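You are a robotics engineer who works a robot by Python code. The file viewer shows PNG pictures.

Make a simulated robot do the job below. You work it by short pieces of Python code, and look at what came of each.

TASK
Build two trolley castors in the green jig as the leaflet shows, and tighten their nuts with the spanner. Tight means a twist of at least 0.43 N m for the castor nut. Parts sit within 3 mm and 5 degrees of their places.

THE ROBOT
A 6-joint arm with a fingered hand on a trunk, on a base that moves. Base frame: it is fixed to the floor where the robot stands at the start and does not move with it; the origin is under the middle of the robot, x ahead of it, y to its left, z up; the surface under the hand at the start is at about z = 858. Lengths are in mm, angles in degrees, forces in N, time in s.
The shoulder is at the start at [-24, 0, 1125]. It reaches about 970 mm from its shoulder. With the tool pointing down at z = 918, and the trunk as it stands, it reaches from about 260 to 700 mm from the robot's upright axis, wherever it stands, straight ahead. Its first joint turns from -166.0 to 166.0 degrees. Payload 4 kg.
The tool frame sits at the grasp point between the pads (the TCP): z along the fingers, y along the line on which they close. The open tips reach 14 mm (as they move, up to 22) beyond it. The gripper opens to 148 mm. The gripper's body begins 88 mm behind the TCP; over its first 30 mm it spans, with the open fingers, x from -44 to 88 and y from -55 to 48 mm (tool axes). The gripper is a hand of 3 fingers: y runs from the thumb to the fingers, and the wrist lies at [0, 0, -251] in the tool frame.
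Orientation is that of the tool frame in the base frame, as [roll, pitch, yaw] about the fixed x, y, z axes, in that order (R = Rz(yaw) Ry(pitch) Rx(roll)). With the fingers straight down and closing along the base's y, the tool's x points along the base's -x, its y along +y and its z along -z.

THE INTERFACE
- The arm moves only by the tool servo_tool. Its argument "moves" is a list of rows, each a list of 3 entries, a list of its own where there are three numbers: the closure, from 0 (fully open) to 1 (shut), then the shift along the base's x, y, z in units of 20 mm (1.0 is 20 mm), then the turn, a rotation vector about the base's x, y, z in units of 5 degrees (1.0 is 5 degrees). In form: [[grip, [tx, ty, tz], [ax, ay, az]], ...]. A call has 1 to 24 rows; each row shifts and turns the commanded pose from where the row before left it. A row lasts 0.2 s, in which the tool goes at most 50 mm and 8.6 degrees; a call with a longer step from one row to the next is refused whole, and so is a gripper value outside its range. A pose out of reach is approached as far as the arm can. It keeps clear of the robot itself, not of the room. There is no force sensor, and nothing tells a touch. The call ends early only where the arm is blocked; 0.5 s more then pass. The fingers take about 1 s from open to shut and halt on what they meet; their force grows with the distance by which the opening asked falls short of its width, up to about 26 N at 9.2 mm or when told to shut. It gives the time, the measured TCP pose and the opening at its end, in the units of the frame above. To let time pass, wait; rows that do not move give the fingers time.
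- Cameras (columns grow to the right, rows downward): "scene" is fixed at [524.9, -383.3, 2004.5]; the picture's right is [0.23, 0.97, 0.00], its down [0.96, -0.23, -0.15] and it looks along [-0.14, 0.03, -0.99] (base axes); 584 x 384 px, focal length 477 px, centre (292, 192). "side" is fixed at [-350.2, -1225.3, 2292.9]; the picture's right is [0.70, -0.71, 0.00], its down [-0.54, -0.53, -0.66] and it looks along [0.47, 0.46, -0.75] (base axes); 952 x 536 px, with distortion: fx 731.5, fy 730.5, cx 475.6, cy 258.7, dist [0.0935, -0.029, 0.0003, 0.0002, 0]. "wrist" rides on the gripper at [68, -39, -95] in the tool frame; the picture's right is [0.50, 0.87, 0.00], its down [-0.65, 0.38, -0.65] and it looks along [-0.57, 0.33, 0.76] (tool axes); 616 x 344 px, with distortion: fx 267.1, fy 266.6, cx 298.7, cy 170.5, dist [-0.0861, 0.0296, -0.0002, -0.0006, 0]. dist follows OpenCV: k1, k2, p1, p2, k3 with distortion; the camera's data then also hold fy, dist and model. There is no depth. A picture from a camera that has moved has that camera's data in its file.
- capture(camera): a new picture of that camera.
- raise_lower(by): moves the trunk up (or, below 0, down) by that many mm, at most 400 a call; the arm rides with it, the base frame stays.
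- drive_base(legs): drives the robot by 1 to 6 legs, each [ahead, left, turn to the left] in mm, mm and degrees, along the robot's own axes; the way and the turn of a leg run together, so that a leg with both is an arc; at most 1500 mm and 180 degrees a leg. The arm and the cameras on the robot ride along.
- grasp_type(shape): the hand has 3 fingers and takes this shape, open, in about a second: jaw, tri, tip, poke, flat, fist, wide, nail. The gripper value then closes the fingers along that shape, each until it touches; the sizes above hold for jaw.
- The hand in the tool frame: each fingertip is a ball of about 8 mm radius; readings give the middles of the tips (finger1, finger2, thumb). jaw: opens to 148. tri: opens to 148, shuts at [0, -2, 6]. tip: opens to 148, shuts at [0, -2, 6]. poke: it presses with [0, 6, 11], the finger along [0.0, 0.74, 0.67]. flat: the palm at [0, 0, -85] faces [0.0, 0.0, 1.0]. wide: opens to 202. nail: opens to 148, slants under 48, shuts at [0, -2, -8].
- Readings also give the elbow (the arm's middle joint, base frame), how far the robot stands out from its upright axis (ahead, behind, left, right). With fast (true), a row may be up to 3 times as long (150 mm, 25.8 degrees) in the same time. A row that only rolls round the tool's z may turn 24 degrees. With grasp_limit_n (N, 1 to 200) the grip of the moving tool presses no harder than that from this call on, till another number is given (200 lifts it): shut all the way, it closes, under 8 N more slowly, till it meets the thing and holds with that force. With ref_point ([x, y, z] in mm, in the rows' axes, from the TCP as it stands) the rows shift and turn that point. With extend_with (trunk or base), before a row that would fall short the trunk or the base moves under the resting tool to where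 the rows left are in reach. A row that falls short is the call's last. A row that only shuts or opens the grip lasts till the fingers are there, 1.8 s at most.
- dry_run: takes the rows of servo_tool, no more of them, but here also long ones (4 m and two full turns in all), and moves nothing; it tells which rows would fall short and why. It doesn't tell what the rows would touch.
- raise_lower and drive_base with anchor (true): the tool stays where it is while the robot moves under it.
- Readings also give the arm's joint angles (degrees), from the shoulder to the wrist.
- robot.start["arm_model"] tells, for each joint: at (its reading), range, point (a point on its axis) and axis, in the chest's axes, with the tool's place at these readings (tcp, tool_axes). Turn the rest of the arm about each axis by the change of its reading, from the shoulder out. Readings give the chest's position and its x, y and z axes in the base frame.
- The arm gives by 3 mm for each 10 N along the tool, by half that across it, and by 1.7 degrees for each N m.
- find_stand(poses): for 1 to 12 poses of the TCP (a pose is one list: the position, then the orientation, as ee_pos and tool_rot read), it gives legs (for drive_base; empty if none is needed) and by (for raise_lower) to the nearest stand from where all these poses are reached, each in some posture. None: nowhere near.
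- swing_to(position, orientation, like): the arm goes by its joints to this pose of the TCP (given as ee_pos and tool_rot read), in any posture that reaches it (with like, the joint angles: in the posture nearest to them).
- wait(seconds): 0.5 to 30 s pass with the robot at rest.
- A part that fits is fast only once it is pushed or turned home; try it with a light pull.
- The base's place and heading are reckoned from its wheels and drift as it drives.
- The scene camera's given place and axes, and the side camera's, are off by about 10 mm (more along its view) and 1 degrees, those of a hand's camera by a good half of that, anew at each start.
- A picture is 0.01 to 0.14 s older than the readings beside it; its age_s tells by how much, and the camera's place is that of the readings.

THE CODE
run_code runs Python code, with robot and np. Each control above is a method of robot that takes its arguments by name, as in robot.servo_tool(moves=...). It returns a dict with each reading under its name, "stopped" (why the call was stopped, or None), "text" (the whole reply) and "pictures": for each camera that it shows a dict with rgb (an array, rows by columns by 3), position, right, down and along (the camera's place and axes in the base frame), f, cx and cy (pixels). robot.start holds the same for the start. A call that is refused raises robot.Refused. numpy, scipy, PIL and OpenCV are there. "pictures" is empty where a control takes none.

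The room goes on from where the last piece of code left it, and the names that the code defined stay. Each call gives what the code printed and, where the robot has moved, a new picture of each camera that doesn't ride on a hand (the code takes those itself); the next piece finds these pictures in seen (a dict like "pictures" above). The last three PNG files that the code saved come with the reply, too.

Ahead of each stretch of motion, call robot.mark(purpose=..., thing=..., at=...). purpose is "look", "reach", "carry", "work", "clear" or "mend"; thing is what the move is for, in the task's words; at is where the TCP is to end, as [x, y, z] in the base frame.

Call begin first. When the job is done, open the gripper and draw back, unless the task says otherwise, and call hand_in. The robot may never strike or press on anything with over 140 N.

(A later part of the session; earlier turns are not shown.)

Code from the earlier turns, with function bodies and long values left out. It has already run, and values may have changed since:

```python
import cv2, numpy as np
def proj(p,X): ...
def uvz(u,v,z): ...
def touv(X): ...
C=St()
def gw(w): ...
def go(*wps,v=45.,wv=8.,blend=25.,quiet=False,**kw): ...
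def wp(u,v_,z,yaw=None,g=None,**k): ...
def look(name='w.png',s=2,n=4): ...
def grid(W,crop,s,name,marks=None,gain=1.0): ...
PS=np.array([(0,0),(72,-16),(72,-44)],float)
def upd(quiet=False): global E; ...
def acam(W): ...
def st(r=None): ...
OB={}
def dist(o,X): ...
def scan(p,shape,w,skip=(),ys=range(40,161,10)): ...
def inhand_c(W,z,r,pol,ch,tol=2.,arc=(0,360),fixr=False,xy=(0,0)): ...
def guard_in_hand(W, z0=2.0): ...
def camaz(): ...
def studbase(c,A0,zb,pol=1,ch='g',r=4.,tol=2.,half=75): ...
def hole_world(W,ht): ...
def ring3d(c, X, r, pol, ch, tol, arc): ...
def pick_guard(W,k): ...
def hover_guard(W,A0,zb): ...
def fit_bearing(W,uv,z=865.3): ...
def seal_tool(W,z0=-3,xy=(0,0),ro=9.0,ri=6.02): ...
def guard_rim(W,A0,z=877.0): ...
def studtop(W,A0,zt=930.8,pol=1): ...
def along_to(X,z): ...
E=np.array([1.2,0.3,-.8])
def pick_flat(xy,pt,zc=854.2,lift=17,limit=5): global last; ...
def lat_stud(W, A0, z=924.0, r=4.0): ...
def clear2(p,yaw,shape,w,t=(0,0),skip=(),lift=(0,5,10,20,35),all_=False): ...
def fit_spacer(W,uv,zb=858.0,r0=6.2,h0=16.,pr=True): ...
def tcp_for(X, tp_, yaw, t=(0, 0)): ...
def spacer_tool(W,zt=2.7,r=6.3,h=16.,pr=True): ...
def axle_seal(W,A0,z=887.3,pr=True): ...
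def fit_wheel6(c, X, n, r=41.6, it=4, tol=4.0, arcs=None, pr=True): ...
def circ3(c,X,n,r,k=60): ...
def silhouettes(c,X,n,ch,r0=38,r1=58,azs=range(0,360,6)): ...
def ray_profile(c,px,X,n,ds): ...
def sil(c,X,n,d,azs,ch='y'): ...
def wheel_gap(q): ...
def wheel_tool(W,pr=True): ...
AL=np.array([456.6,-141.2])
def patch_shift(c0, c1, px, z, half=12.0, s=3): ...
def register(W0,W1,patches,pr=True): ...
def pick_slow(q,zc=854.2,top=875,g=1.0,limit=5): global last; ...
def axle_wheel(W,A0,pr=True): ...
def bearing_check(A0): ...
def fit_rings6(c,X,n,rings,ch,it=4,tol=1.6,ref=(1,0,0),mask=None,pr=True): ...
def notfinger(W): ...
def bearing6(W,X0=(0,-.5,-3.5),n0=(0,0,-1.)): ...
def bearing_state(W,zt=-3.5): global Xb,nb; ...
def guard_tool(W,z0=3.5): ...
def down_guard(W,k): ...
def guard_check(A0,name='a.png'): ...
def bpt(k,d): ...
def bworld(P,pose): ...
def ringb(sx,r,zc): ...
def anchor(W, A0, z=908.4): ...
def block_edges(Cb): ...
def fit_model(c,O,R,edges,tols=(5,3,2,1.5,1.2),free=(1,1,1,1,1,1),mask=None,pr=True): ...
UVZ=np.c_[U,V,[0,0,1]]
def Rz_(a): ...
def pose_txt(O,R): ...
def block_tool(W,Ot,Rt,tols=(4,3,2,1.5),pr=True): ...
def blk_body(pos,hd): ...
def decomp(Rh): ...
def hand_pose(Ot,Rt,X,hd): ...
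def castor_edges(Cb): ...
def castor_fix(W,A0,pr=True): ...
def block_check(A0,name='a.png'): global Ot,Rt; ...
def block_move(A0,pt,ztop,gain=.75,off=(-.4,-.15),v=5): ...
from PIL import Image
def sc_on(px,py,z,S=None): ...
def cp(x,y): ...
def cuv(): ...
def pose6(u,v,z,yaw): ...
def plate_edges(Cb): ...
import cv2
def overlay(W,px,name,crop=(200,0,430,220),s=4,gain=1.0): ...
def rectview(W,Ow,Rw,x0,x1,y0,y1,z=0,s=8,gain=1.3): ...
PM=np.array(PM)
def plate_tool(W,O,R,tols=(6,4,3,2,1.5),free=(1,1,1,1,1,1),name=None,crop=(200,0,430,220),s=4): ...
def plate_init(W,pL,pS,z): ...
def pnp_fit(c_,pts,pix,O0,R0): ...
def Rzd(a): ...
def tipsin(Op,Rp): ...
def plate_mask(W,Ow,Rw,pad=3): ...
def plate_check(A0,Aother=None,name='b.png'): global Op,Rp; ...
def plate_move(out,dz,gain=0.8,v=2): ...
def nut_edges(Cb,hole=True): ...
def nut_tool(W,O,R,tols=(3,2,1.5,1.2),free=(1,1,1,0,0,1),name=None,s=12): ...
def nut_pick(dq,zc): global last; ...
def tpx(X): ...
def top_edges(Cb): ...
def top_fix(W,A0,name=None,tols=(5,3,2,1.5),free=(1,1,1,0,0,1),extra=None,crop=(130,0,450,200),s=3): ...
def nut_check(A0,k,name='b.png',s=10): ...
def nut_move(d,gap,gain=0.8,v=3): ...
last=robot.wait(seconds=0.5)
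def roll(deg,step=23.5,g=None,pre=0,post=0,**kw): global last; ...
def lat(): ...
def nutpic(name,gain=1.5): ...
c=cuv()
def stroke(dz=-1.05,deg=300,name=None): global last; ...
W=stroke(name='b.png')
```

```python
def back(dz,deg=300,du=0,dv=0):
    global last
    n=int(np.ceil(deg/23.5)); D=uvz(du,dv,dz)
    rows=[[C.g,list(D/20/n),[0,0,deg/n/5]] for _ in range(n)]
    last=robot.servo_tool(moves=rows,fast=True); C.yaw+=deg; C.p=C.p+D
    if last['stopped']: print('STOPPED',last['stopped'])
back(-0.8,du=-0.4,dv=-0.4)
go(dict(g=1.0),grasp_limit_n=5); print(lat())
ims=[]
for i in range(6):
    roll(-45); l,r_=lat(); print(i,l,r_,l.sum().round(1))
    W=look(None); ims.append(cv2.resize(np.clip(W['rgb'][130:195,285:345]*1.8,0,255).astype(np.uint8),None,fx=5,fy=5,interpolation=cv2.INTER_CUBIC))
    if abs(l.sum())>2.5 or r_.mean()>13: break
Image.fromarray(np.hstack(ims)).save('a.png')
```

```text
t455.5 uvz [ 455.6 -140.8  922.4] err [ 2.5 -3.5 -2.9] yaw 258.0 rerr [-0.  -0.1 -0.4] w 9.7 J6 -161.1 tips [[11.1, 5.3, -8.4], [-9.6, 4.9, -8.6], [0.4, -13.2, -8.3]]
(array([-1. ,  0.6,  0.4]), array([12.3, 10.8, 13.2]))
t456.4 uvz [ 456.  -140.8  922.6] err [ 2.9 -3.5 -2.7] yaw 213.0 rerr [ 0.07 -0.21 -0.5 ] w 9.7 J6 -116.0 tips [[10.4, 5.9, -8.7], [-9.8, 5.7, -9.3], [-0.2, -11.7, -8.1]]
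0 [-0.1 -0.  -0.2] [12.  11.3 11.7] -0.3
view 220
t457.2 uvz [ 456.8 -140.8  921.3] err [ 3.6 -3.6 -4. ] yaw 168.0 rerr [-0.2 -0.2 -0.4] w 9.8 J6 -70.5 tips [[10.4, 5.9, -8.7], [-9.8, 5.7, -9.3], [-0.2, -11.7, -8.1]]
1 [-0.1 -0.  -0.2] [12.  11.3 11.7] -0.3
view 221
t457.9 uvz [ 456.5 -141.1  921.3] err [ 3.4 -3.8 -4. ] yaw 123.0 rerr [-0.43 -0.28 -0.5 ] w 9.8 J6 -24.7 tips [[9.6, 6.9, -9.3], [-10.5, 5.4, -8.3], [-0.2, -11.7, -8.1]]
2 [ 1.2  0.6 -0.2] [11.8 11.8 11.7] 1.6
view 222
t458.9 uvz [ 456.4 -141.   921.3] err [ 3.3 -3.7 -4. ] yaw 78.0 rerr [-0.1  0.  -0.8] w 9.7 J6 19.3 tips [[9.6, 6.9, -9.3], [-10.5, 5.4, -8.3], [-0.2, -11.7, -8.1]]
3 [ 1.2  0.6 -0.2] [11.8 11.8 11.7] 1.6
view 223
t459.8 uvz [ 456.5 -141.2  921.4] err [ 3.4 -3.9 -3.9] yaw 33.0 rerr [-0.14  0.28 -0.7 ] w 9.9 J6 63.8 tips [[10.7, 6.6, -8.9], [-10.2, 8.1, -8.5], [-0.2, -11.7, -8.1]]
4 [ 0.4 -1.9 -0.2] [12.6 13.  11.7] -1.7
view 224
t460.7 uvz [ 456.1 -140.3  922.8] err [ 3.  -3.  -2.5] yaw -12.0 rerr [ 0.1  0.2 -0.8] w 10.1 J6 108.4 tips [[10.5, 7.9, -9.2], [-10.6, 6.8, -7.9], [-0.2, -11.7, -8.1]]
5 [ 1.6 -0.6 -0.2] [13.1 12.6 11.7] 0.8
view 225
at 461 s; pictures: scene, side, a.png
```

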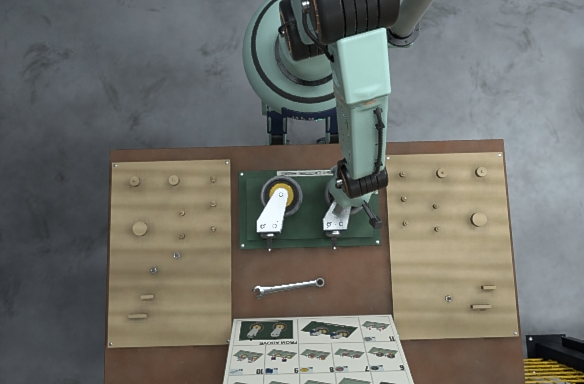

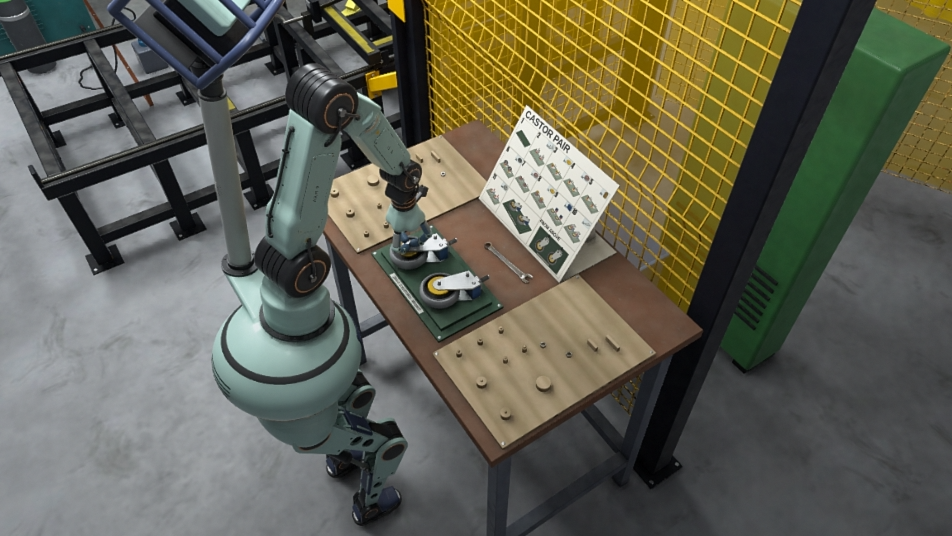

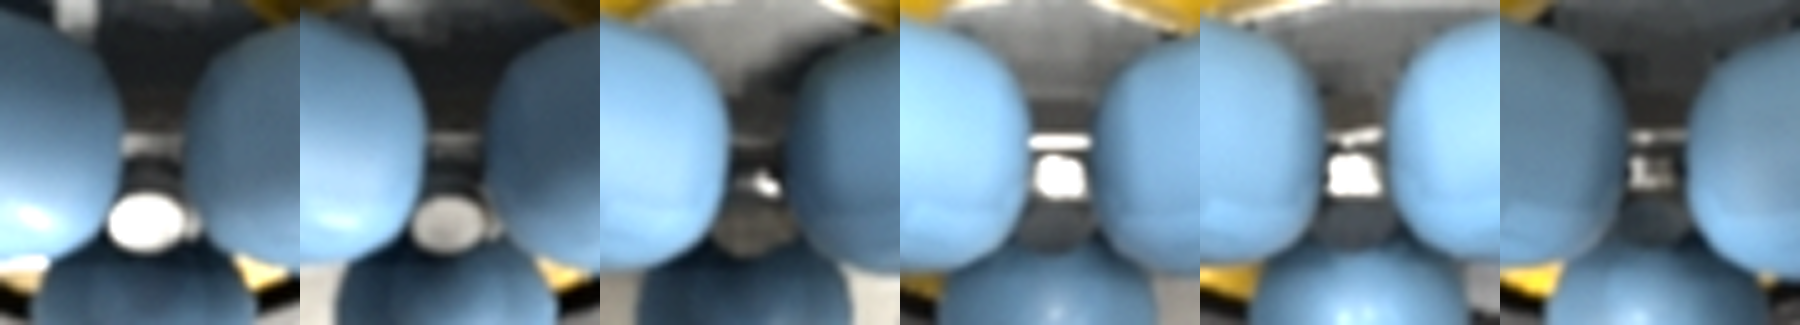

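```python
robot.mark(purpose="clear",thing="nut",at=list(uvz(AL[0],AL[1],955)))
go(dict(g=gw(24)))
W=nutpic('a.png'); Ow,Rw=top_fix(W,AL); c_,p_,R_=acam(W)
best=None
for h in range(0,60,10):
    try:
        r=fit_model(c_,Ow+Rw@np.array([0,0,6.5]),UVZ@Rzd(h),lambda Cb:nut_edges(Cb,False),(3,2,1.5),(1,1,0,0,0,1))
        Ru=UVZ.T@r[1]; print(h,(touv(r[0])-touv(Ow)).round(2),round(np.degrees(np.arctan2(Ru[1,0],Ru[0,0]))%60,1))
    except Exception as e: print(h,e)
```

```text
t461.7 uvz [ 455.7 -139.8  920.3] err [ 2.6 -2.5 -5. ] yaw -12.0 rerr [ 0.1  0.2 -0.6] w 23.1 J6 108.2 tips [[16.9, 10.4, -7.3], [-17.6, 10.3, -7.9], [-0.5, -20.1, -7.6]]
view 226
res 0.3 98 / 239
plate off [-0.38  1.72 -0.82] hd -0.63
res 0.64 13 / 42
0 [ 0.06 -0.64  6.5 ] 49.9
res 0.3 18 / 42
10 [ 0.51 -0.68  6.5 ] 13.6
res 0.22 20 / 42
20 [-0.4  -0.28  6.5 ] 25.5
res 0.2 21 / 42
30 [-0.39 -0.28  6.5 ] 25.3
res 0.44 18 / 42
40 [ 0.07 -0.65  6.5 ] 38.3
res 0.63 13 / 42
50 [-0.12 -0.81  6.5 ] 47.1
at 462 s; pictures: scene, side, a.png
```

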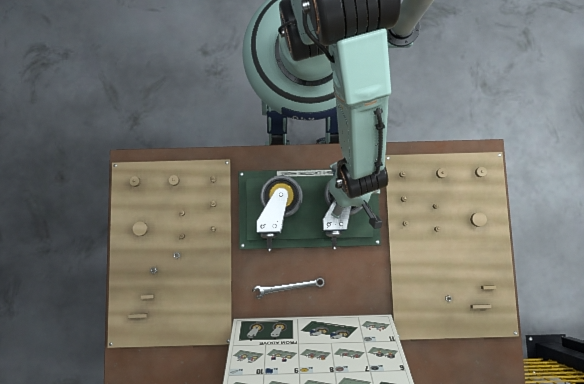

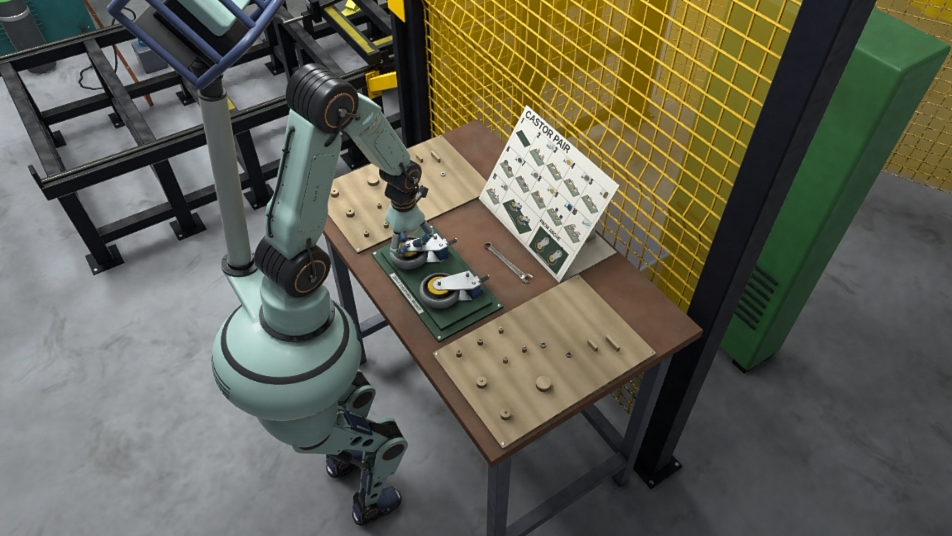

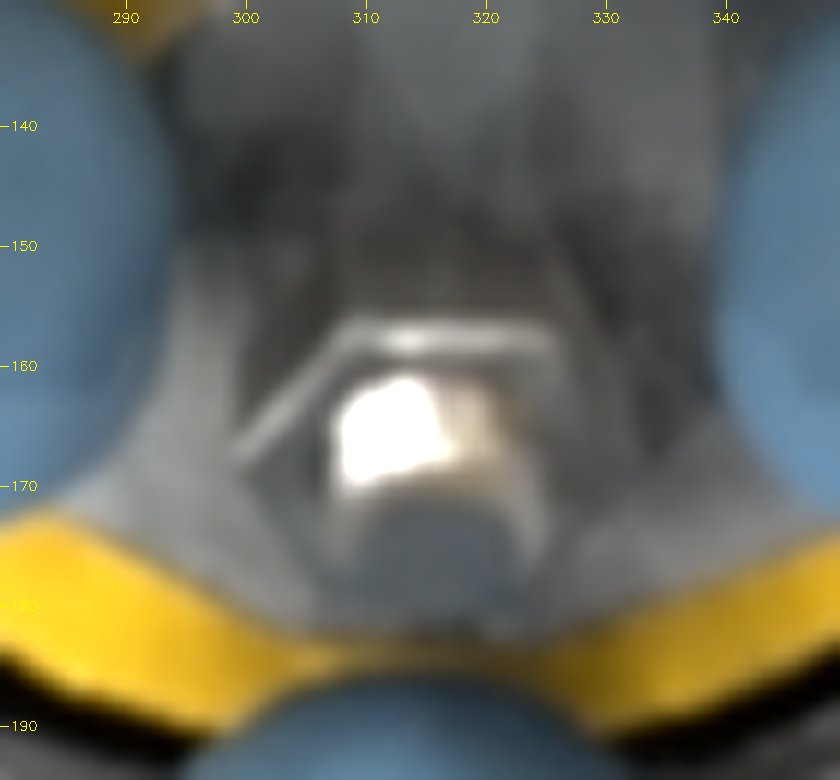

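```python
OB['La']=('c',AL[0],AL[1],7.5,850,931)
NUTAZ={'La':25.4}
print(scan((704,93,857),'nail',24,skip=('nL1',),ys=range(150,280,15)))
c=cuv()
go(wp(c[0],c[1],940,C.yaw,gw(24),v=10,b=4),wp(c[0]+8,c[1]+8,956,C.yaw+15,gw(24),v=14,b=10),quiet=True) if False else None
robot.mark(purpose="reach",thing="nut",at=list(uvz(704,93,857)))
go(wp(c[0],c[1],957,C.yaw,gw(24),v=12,b=12),wp(670,65,950,190,gw(24),b=30),wp(702,96,912,210,gw(24),b=12),wp(702,96,886,210,gw(23),v=10),v=28,wv=18,fast=True)
last=robot.wait(seconds=0.5); upd()
W=look('a.png'); c_,p_,R_=acam(W)
print(proj(c_,uvz(704,93,864.5)))
grid(W,(265,90,365,180),9,'b.png')
```

```text
(704, 93, 857) [(150, 34.9, 'barL1'), (165, 26.4, 'barL2'), (180, 15.1, 'barL2'), (195, 5.7, 'barL2'), (210, 1.8, 'barL2'), (225, 7.1, 'barL2'), (240, 17.9, 'barL2'), (255, 25.6, 'barL1'), (270, 34.9, 'barL1')]
None
t465.7 uvz [705.1  94.1 880.1] err [ 3.1 -1.9 -5.9] yaw 210.0 rerr [ 0.13 -0.15 -0.3 ] w 23.8 J6 -99.8 tips [[16.9, 10.4, -7.3], [-17.6, 10.3, -7.9], [-0.5, -20.1, -7.6]]
true [705.19  94.41 880.31] E [ 3.19 -1.59 -5.69] cam-ee [ 0.3  0.9 -0.4] rot [-0.01 -0.11 -0.35]
view 227
[315.2149441  137.96500444]
at 466 s; pictures: scene, side, a.png, b.png
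```

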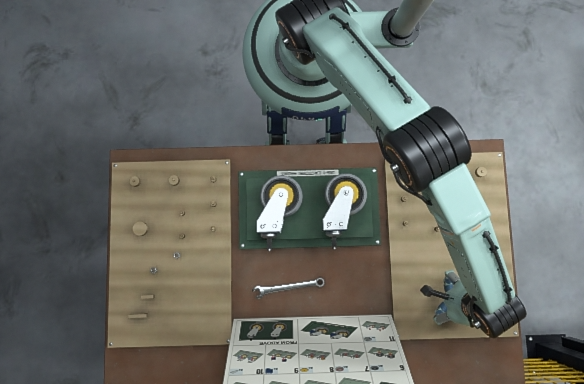

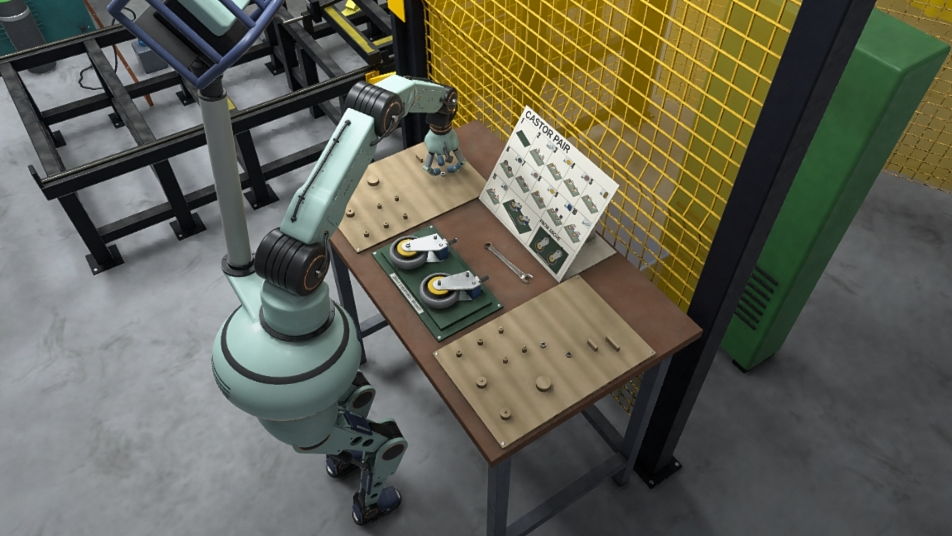

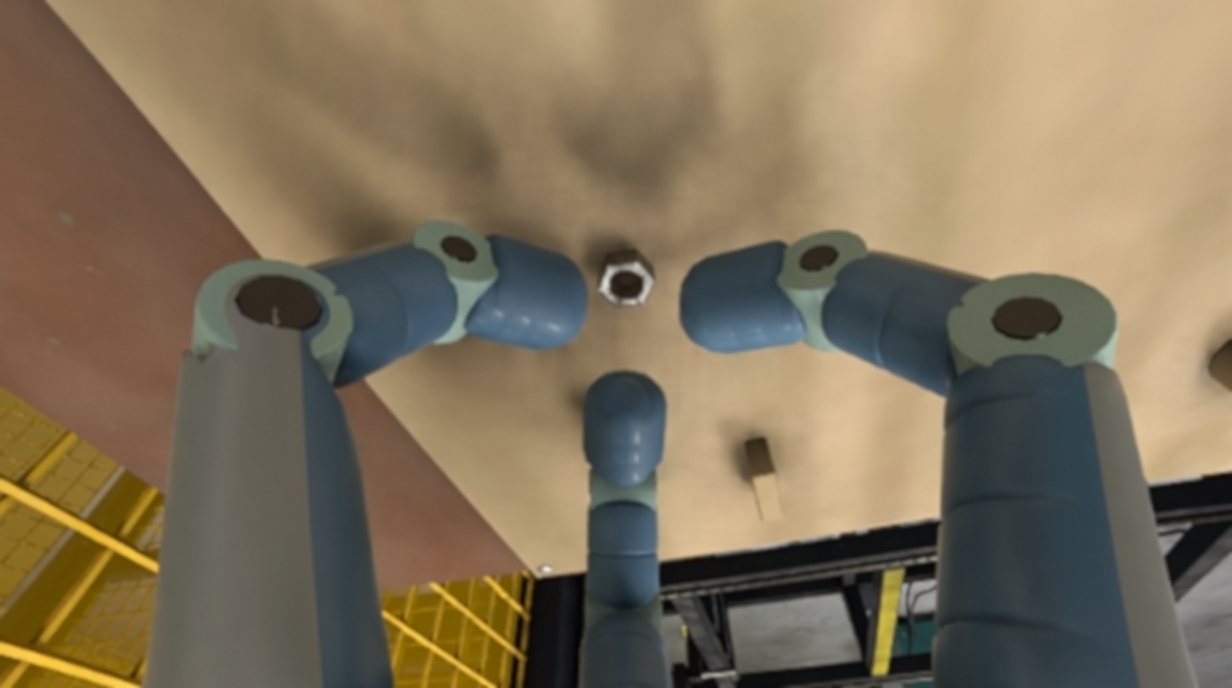

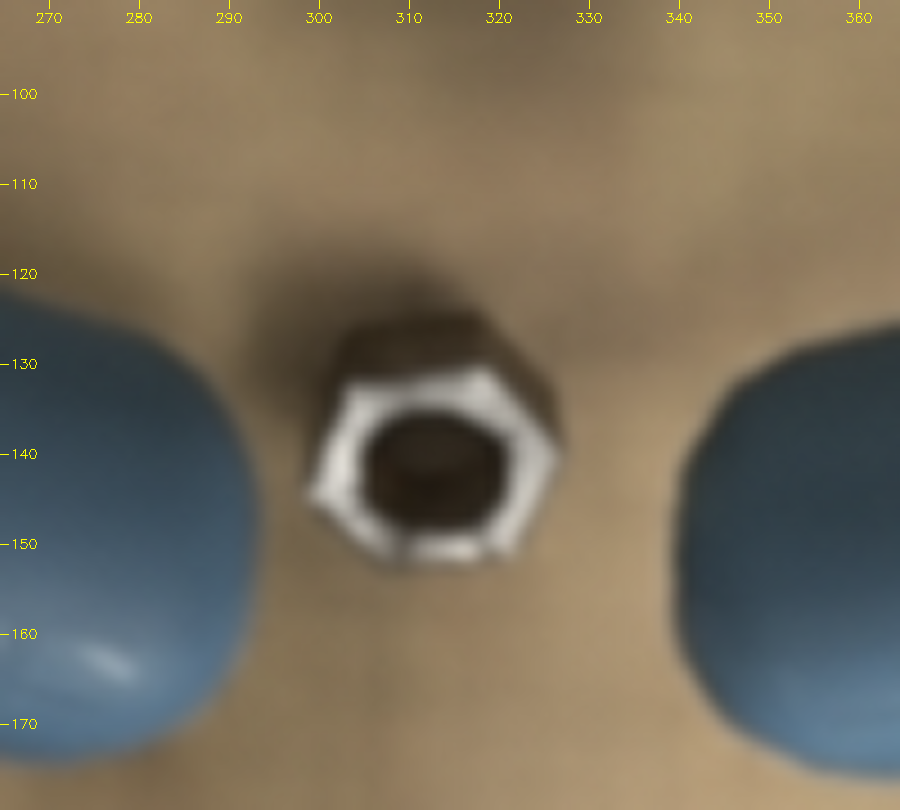

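```python
from scipy.ndimage import map_coordinates, gaussian_filter
def nut_find(W,X0,rng=4.0,name=None,hole=True):
    c_,p_,R_=acam(W); G=gaussian_filter(W['rgb'].astype(float).mean(2),0.6)
    P,T=nut_edges(None,hole); N=np.c_[T[:,1],-T[:,0],0*T[:,0]]
    wgt=np.r_[np.ones(42),-np.ones(len(P)-42)]
    def score(x):
        R=UVZ@Rzd(x[2]); O=uvz(x[0],x[1],X0[2])
        a=proj(c_,O+(P-0.5*N)@R.T); b=proj(c_,O+(P+0.5*N)@R.T)
        return np.mean(wgt*(map_coordinates(G,a.T[::-1],order=1)-map_coordinates(G,b.T[::-1],order=1)))
    cand=[(score((X0[0]+a,X0[1]+b,h)),a,b,h) for a in np.arange(-rng,rng+.1,0.8) for b in np.arange(-rng,rng+.1,0.8) for h in range(0,60,15)]
    s,a,b,h=max(cand)
    from scipy.optimize import minimize
    x0=np.array([X0[0]+a,X0[1]+b,h],float)
    r=minimize(lambda x:-score(x),x0,method='Nelder-Mead',options=dict(initial_simplex=np.vstack([x0,x0+np.diag([.5,.5,6])]),xatol=.02,fatol=.01))
    x=r.x; dy=(x[2]-(C.yaw-18.25)+30)%60-30
    d=np.r_[x[:2],X0[2]]-touv(p_)
    print('nut',x[:2].round(2),'flat az %.1f'%(x[2]%60),'turn by %.1f'%dy,'score %.1f'%-r.fun,'d',d.round(2))
    if name:
        O=uvz(x[0],x[1],X0[2]); q=proj(c_,O); xx,yy=int(q[0]),int(q[1])
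        overlay(W,proj(c_,O+P@(UVZ@Rzd(x[2])).T),name,(xx-36,yy-36,xx+36,yy+30),10)
    return np.r_[x[:2],X0[2]],dy,d
X,dy,d=nut_find(W,(704.5,95,864.5))
c=cuv()
go(wp(c[0]+d[0],c[1]+d[1],c[2]-8,C.yaw+dy,gw(23),b=3),wp(c[0]+d[0],c[1]+d[1],c[2]+d[2]-0.5,C.yaw+dy,gw(23),v=5),v=6)
last=robot.wait(seconds=0.5); upd()
W=look(None); X,dy,d=nut_find(W,X,2.4,'b.png')
```

```text
nut [705.81  95.04] flat az 23.0 turn by 11.2 score 56.4 d [  0.62   0.63 -15.81]
t467.2 uvz [705.4  93.5 865.5] err [ 2.8 -3.1 -4.2] yaw 221.2 rerr [ 0.08 -0.06 -0.24] w 23.8 J6 -111.1 tips [[16.9, 10.4, -7.3], [-17.6, 10.3, -7.9], [-0.5, -20.1, -7.6]]
true [705.56  94.34 865.65] E [ 2.94 -2.29 -4.03] cam-ee [0.4 1.9 0.1] rot [ 0.07 -0.06 -0.2 ]
view 228
nut [705.58  94.7 ] flat az 21.2 turn by -1.8 score 64.9 d [ 0.03  0.36 -1.15]
at 468 s; pictures: scene, side, b.png
```

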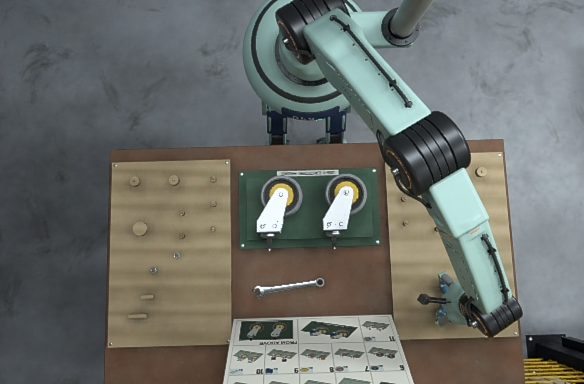

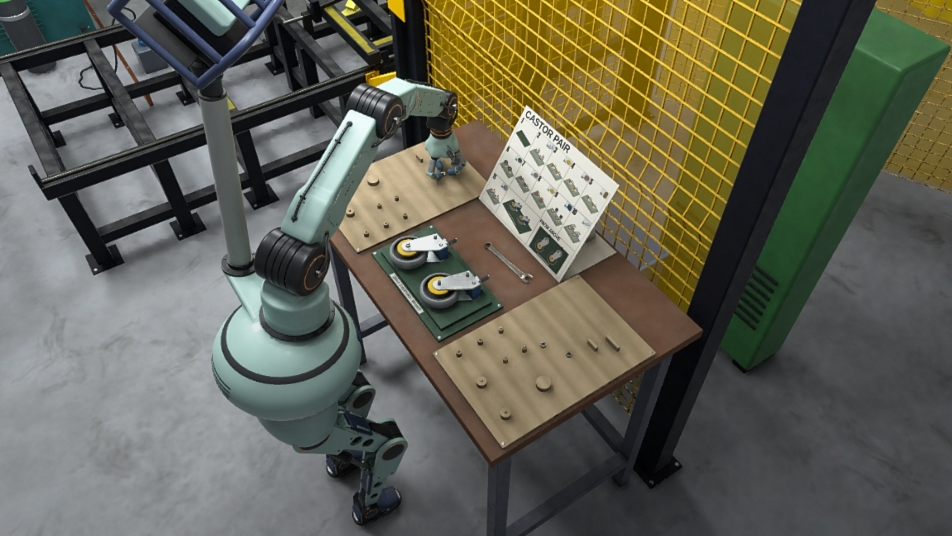

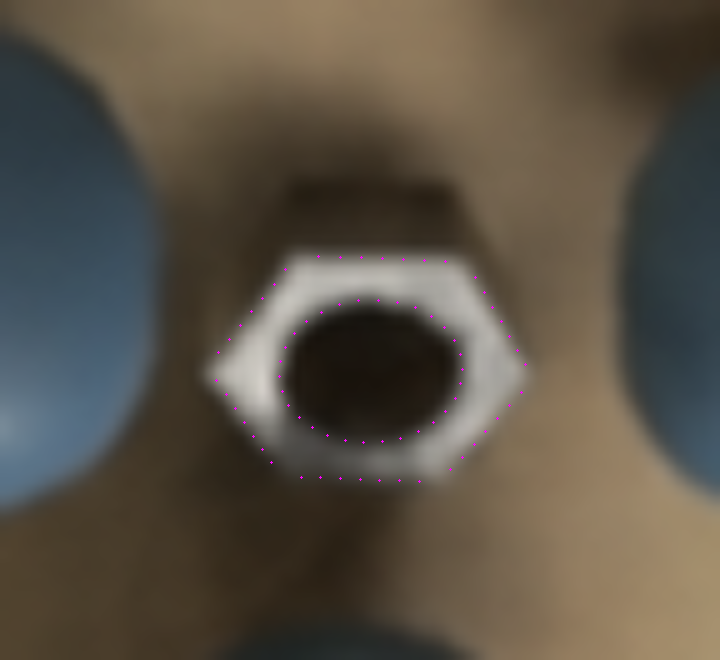

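```python
nut_pick(d[:2]*0.8,854.6-E[2])
W=look(None); c_,p_,R_=acam(W)
grid(W,(280,125,350,190),11,'b.png',gain=1.3)
print(W['rgb'][138:180,313:317].mean(1).round().astype(int)[:,0].tolist())
```

```text
t469.2 uvz [705.7  94.1 857.3] err [ 3.1 -2.8 -1.3] yaw 221.2 rerr [ 0.16 -0.12 -0.24] w 24.5 J6 -111.1 tips [[17.6, 10.2, -8.7], [-16.9, 10.5, -9.5], [-0.5, -20.1, -7.6]]
t469.9 uvz [705.9  94.3 857.6] err [ 3.2 -2.6 -1. ] yaw 221.2 rerr [ 0.16 -0.12 -0.24] w 10.8 J6 -111.1 tips [[10.6, 6.1, -8.2], [-11.8, 6.8, -8.1], [0.5, -12.2, -8.2]]
t470.4 uvz [705.9  94.4 856.8] err [ 3.2 -2.5 -1.8] yaw 221.2 rerr [ 0.16 -0.12 -0.24] w 11.2 J6 -111.1 tips [[10.8, 6.4, -8.1], [-10.8, 6.5, -9.0], [-0.8, -13.0, -9.1]]
t472.9 uvz [703.5  95.5 878.6] err [ 0.9 -1.5 -2. ] yaw 221.2 rerr [ 0.08 -0.06 -0.24] w 10.6 J6 -111.0 tips [[11.0, 5.2, -8.9], [-10.8, 6.5, -9.0], [-0.8, -13.0, -9.1]]
view 229
[122, 122, 122, 121, 122, 123, 124, 126, 127, 129, 129, 126, 109, 80, 61, 53, 49, 48, 46, 46, 50, 76, 112, 130, 126, 122, 134, 140, 141, 141, 137, 116, 76, 48, 42, 42, 42, 41, 40, 38, 36, 30]
at 473 s; pictures: scene, side, b.png
```

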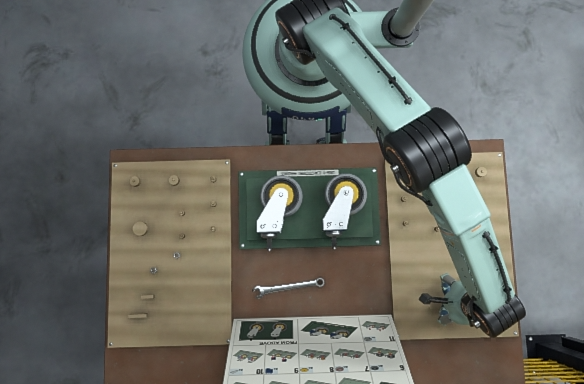

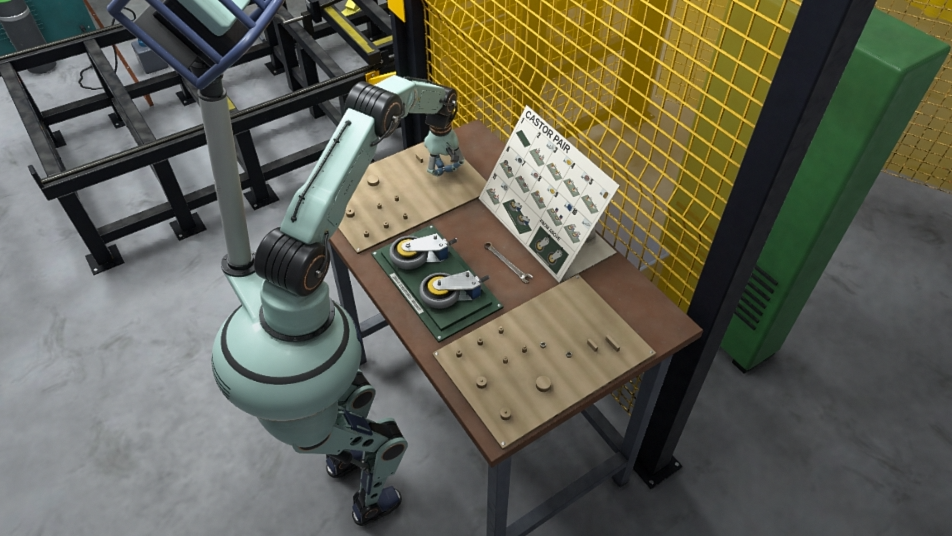

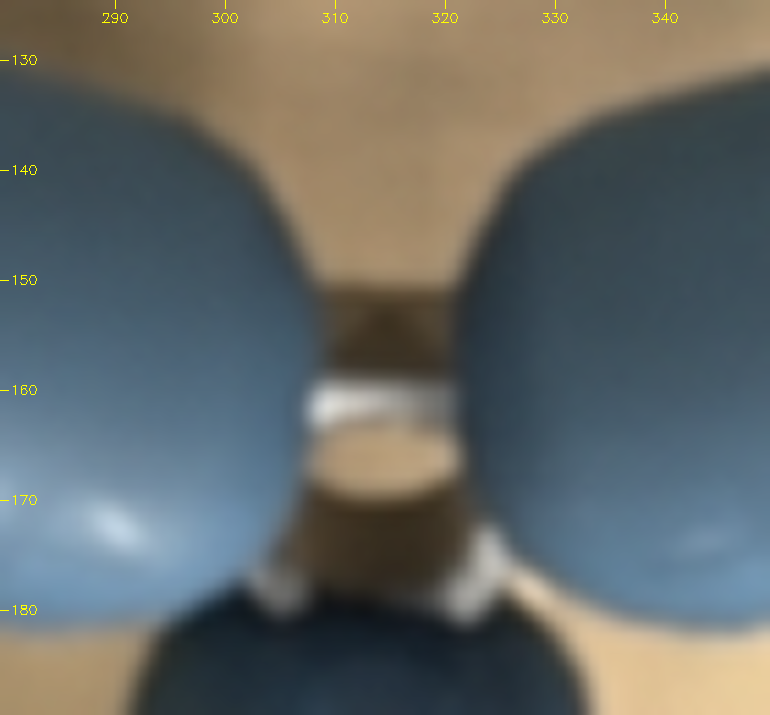

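```python
OB.pop('nL1',None)
On=np.array([-0.25,-0.4,-7.0])
S0=AL[:2]+PS[1]; c=cuv()
robot.mark(purpose="carry",thing="nut",at=list(uvz(S0[0],S0[1],925)))
go(wp(c[0]-3,c[1]-4,905,C.yaw,1.0,v=12,b=12),wp(620,-20,955,240,1.0,v=28,b=30),wp(S0[0]+5,S0[1]+14,953,252,1.0,v=25,b=8),wp(S0[0]-1.8,S0[1]+4.2,941,252,1.0,v=5),v=25,wv=8)
last=robot.wait(seconds=0.5); st()
W,d=nut_check(AL,1); Ow,Rw=top_fix(W,AL,'a.png',crop=(130,0,530,220))
```

```text
t476.5 uvz [ 530.2 -155.9  936.8] err [ 3.4 -2.9 -4.2] yaw 252.0 rerr [ 0.19 -0.12 -0.3 ] w 0.1 J6 -163.4 tips [[6.3, 4.6, -6.6], [-5.7, 3.0, -8.0], [0.5, -7.9, -7.2]]
t477.0 uvz [ 530.3 -155.7  936.9] err [ 3.5 -2.7 -4.1] yaw 252.0 rerr [ 0.19 -0.12 -0.3 ] w 0.1 J6 -163.3 tips [[6.3, 4.6, -6.6], [-5.7, 3.0, -8.0], [0.5, -7.9, -7.2]]
view 230
res 0.15 90 / 230
plate off [1.14 1.37 0.03] hd -0.28
nut-stud [0.28 1.29 6.73] E [ 2.7 -2.1 -4. ]
res 0.15 90 / 230
plate off [1.14 1.37 0.03] hd -0.28
at 477 s; pictures: scene, side, b.png, a.png
```

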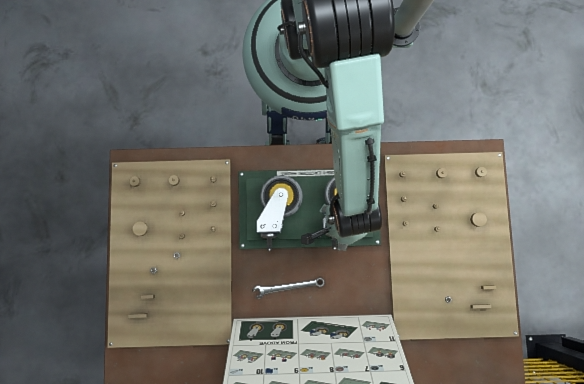

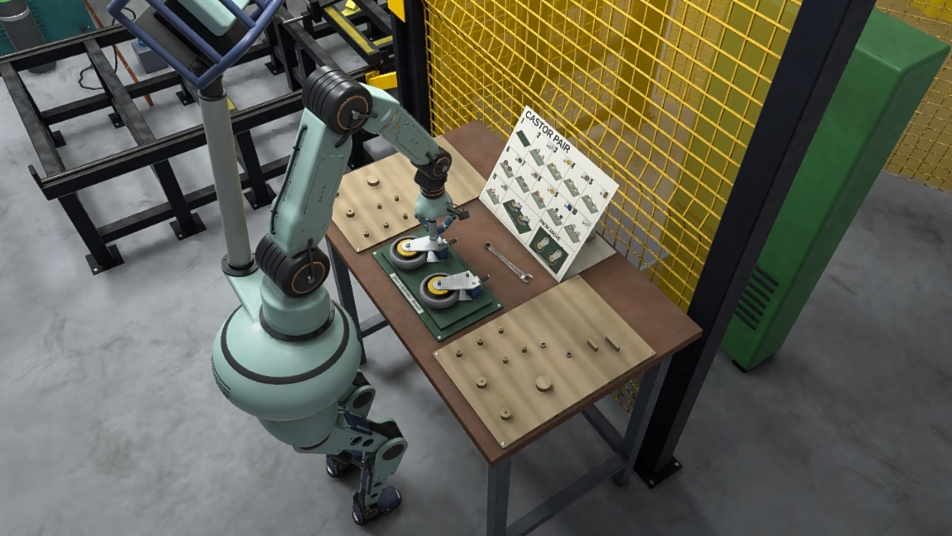

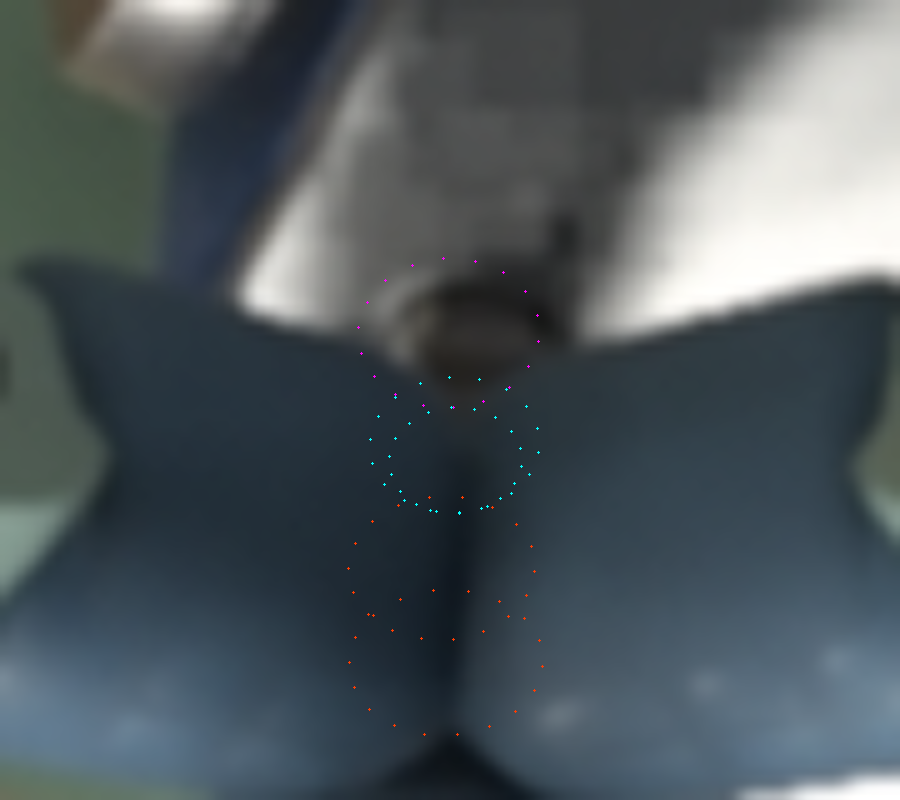

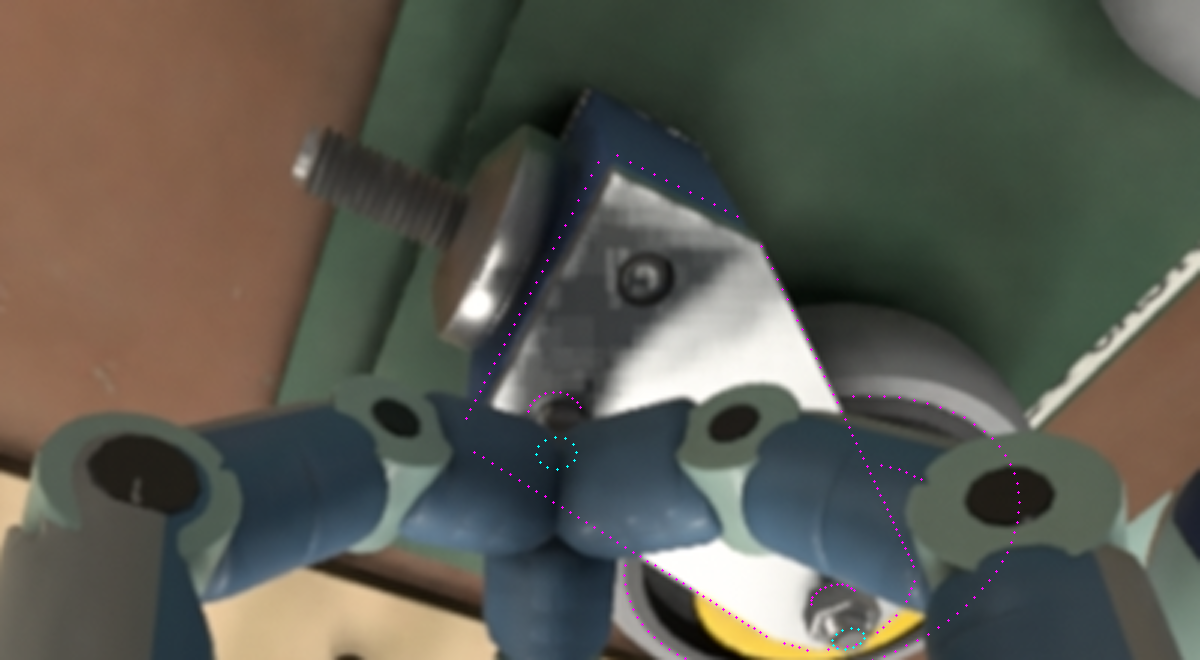

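```python
S=seen['scene']['rgb']; Image.fromarray(S[270:330,420:500]).resize((80*10,60*10),Image.BICUBIC).save('b.png')
S=seen['side']['rgb']; Image.fromarray(S[145:200,405:480]).resize((75*11,55*11),Image.BICUBIC).save('c.png')
for q in ((449,298),(447.5,299.5)): print(sc_on(*q,862))
```

```text
[684.51447847  97.51309112 862.        ]
[687.8581933   93.74406808 862.        ]
at 477 s; pictures: b.png, c.png
```

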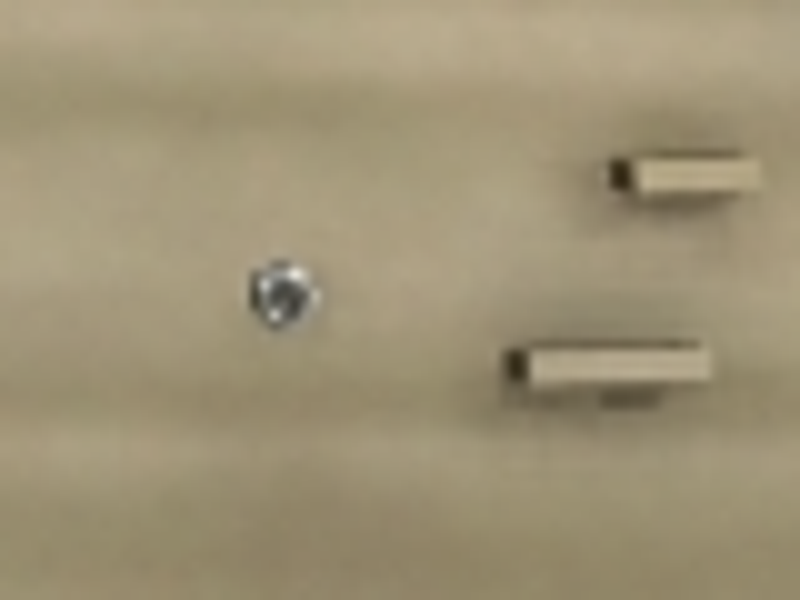

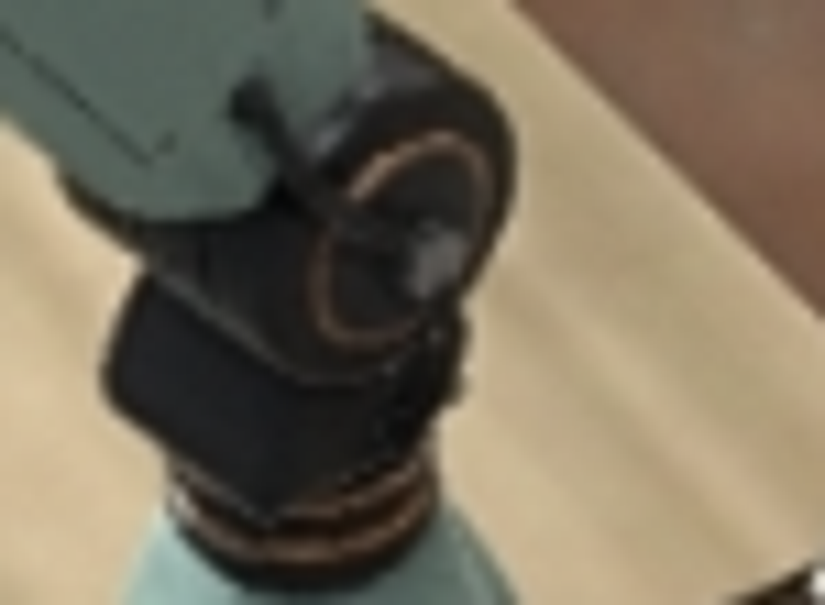

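```python
_pe=plate_edges
def top_edges(Cb):
    P,T=_pe(Cb); P=P.copy()
    keep=np.array([min(np.linalg.norm(p[:2]-h) for h in PS)>6 for p in P]); P[:,2]=0; P=list(P[keep]); T=list(T[keep])
    for a in np.radians(np.arange(0,360,4)):
        d=np.array([np.cos(a),np.sin(a)])
        for r_,z in ((41.6,-11.8),(27.62,-9.9)):
            q=np.r_[r_*d,z]; s=(0-z)/(Cb[2]-z); x=q[:2]+(Cb[:2]-q[:2])*s
            s2=(-5-z)/(Cb[2]-z); x2=q[:2]+(Cb[:2]-q[:2])*s2
            if r_<30 and d@(Cb[:2]-q[:2])/np.linalg.norm(Cb[:2]-q[:2])<0.3: continue
            if max(cv2.pointPolygonTest(PM.astype(np.float32),(float(w[0]),float(w[1])),True) for w in (x,x2))<-2: P.append(q); T.append([-d[1],d[0],0])
    return np.array(P),np.array(T)
Ow,Rw=top_fix(W,AL,'a.png',crop=(130,0,530,220))
c=cuv()
robot.mark(purpose="mend",thing="nut",at=list(uvz(708,92,860)))
go(wp(c[0]+3,c[1]+5,955,C.yaw,gw(15),v=14,b=10),wp(672,60,945,240,gw(24),b=30),wp(705,95,910,235,gw(24),b=12),wp(705,95,886,235,gw(23),v=10),v=32,wv=8)
last=robot.wait(seconds=0.5); upd()
W=look(None); X,dy,d=nut_find(W,(708,92,864.5),7,'b.png')
```

```text
res 0.15 88 / 207
plate off [1.23 1.27 0.14] hd -0.24
t479.9 uvz [707.8  92.6 883.5] err [ 2.8 -2.4 -2.5] yaw 235.0 rerr [ 0.1  -0.26 -0.1 ] w 22.9 J6 -125.3 tips [[17.2, 9.6, -8.3], [-16.7, 9.5, -8.4], [0.4, -19.5, -7.7]]
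true [708.09  92.59 883.29] E [ 3.09 -2.41 -2.71] cam-ee [ 0.9 -0.1 -1. ] rot [ 0.1  -0.37 -0.21]
view 231
nut [708.24  95.26] flat az 22.0 turn by -14.8 score 59.7 d [  0.14   2.67 -18.79]
at 480 s; pictures: scene, side, a.png, b.png
```

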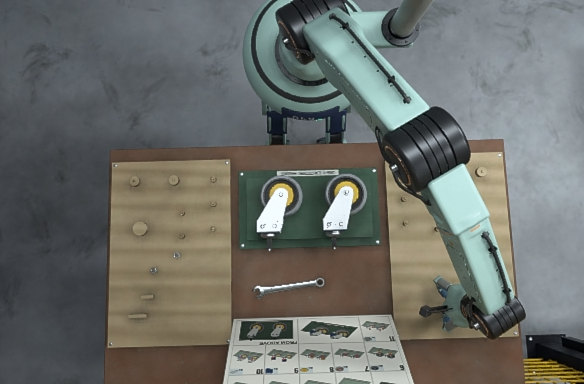

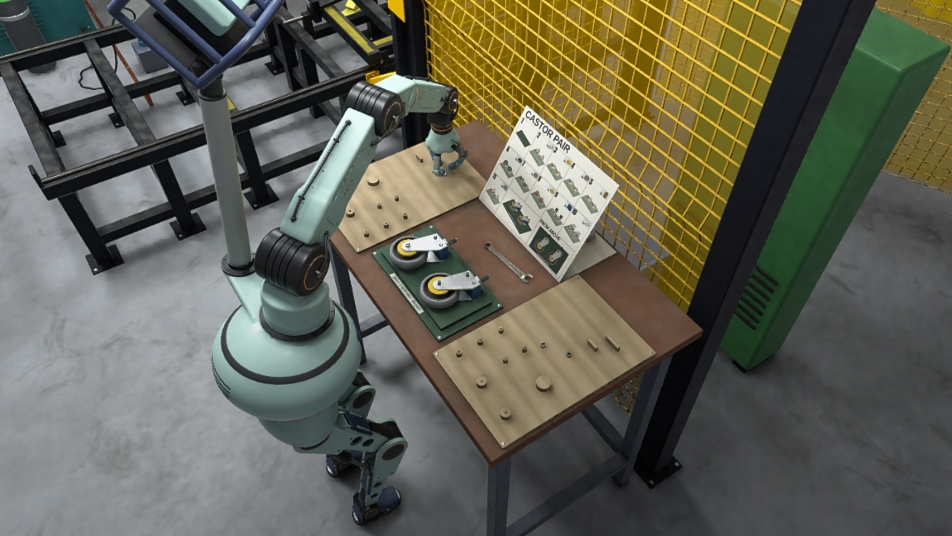

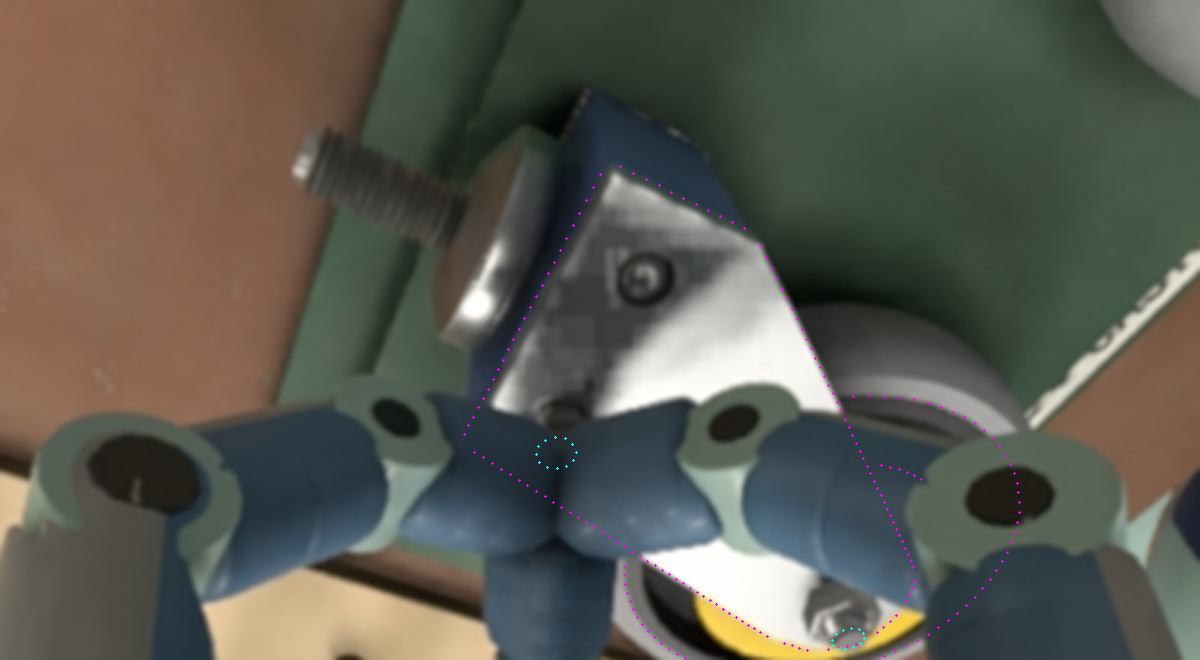

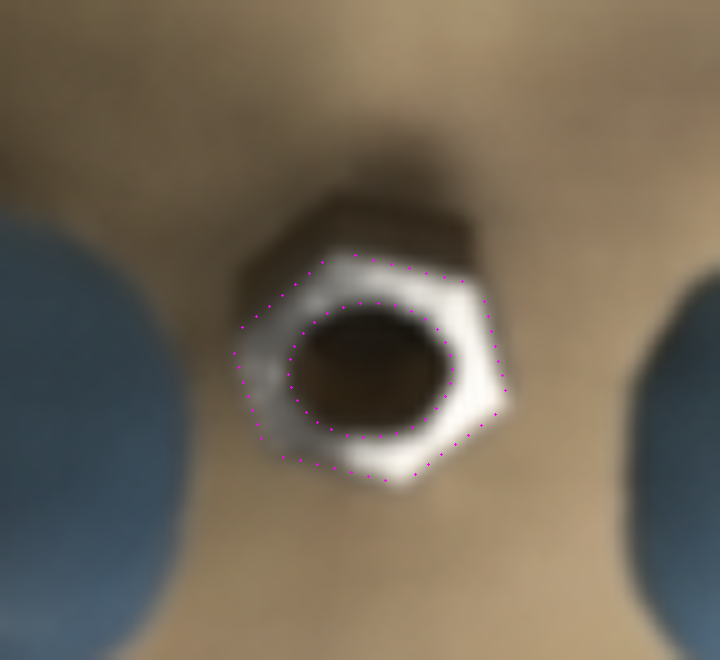

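```python
c=cuv()
go(wp(c[0]+d[0],c[1]+d[1],c[2]-10,C.yaw+dy,gw(23),b=3),wp(c[0]+d[0],c[1]+d[1],c[2]+d[2]-4.0,C.yaw+dy,gw(22),v=4),v=6)
last=robot.wait(seconds=0.5); upd()
W=look(None); X,dy,d=nut_find(W,X,2.4,'b.png')
c_,p_,R_=acam(W)
r=nut_tool(W,R_.T@(uvz(*X)-p_),R_.T@UVZ@Rzd(C.yaw-18.25+dy),tols=(2,1.5,1.2))
```

```text
t481.8 uvz [708.1  94.3 860.9] err [ 3.  -3.4 -2.3] yaw 220.2 rerr [-0.03 -0.36 -0.14] w 22.7 J6 -109.9 tips [[17.2, 9.6, -8.3], [-16.7, 9.5, -8.4], [0.4, -19.5, -7.7]]
true [707.68  94.77 861.05] E [ 2.53 -2.9  -2.16] cam-ee [-0.9  1.   0.1] rot [-0.04 -0.31 -0.18]
view 232
nut [708.68  94.98] flat az 22.4 turn by 0.4 score 77.9 d [1.01 0.2  3.45]
res 0.13 72 / 72
nut in tool [-1.4  -0.27 -2.59] | at [708.74  95.71 863.65] flat az 23.0 finger-flat -1.0 tilt [ 0. -0.]
at 482 s; pictures: scene, side, b.png
```

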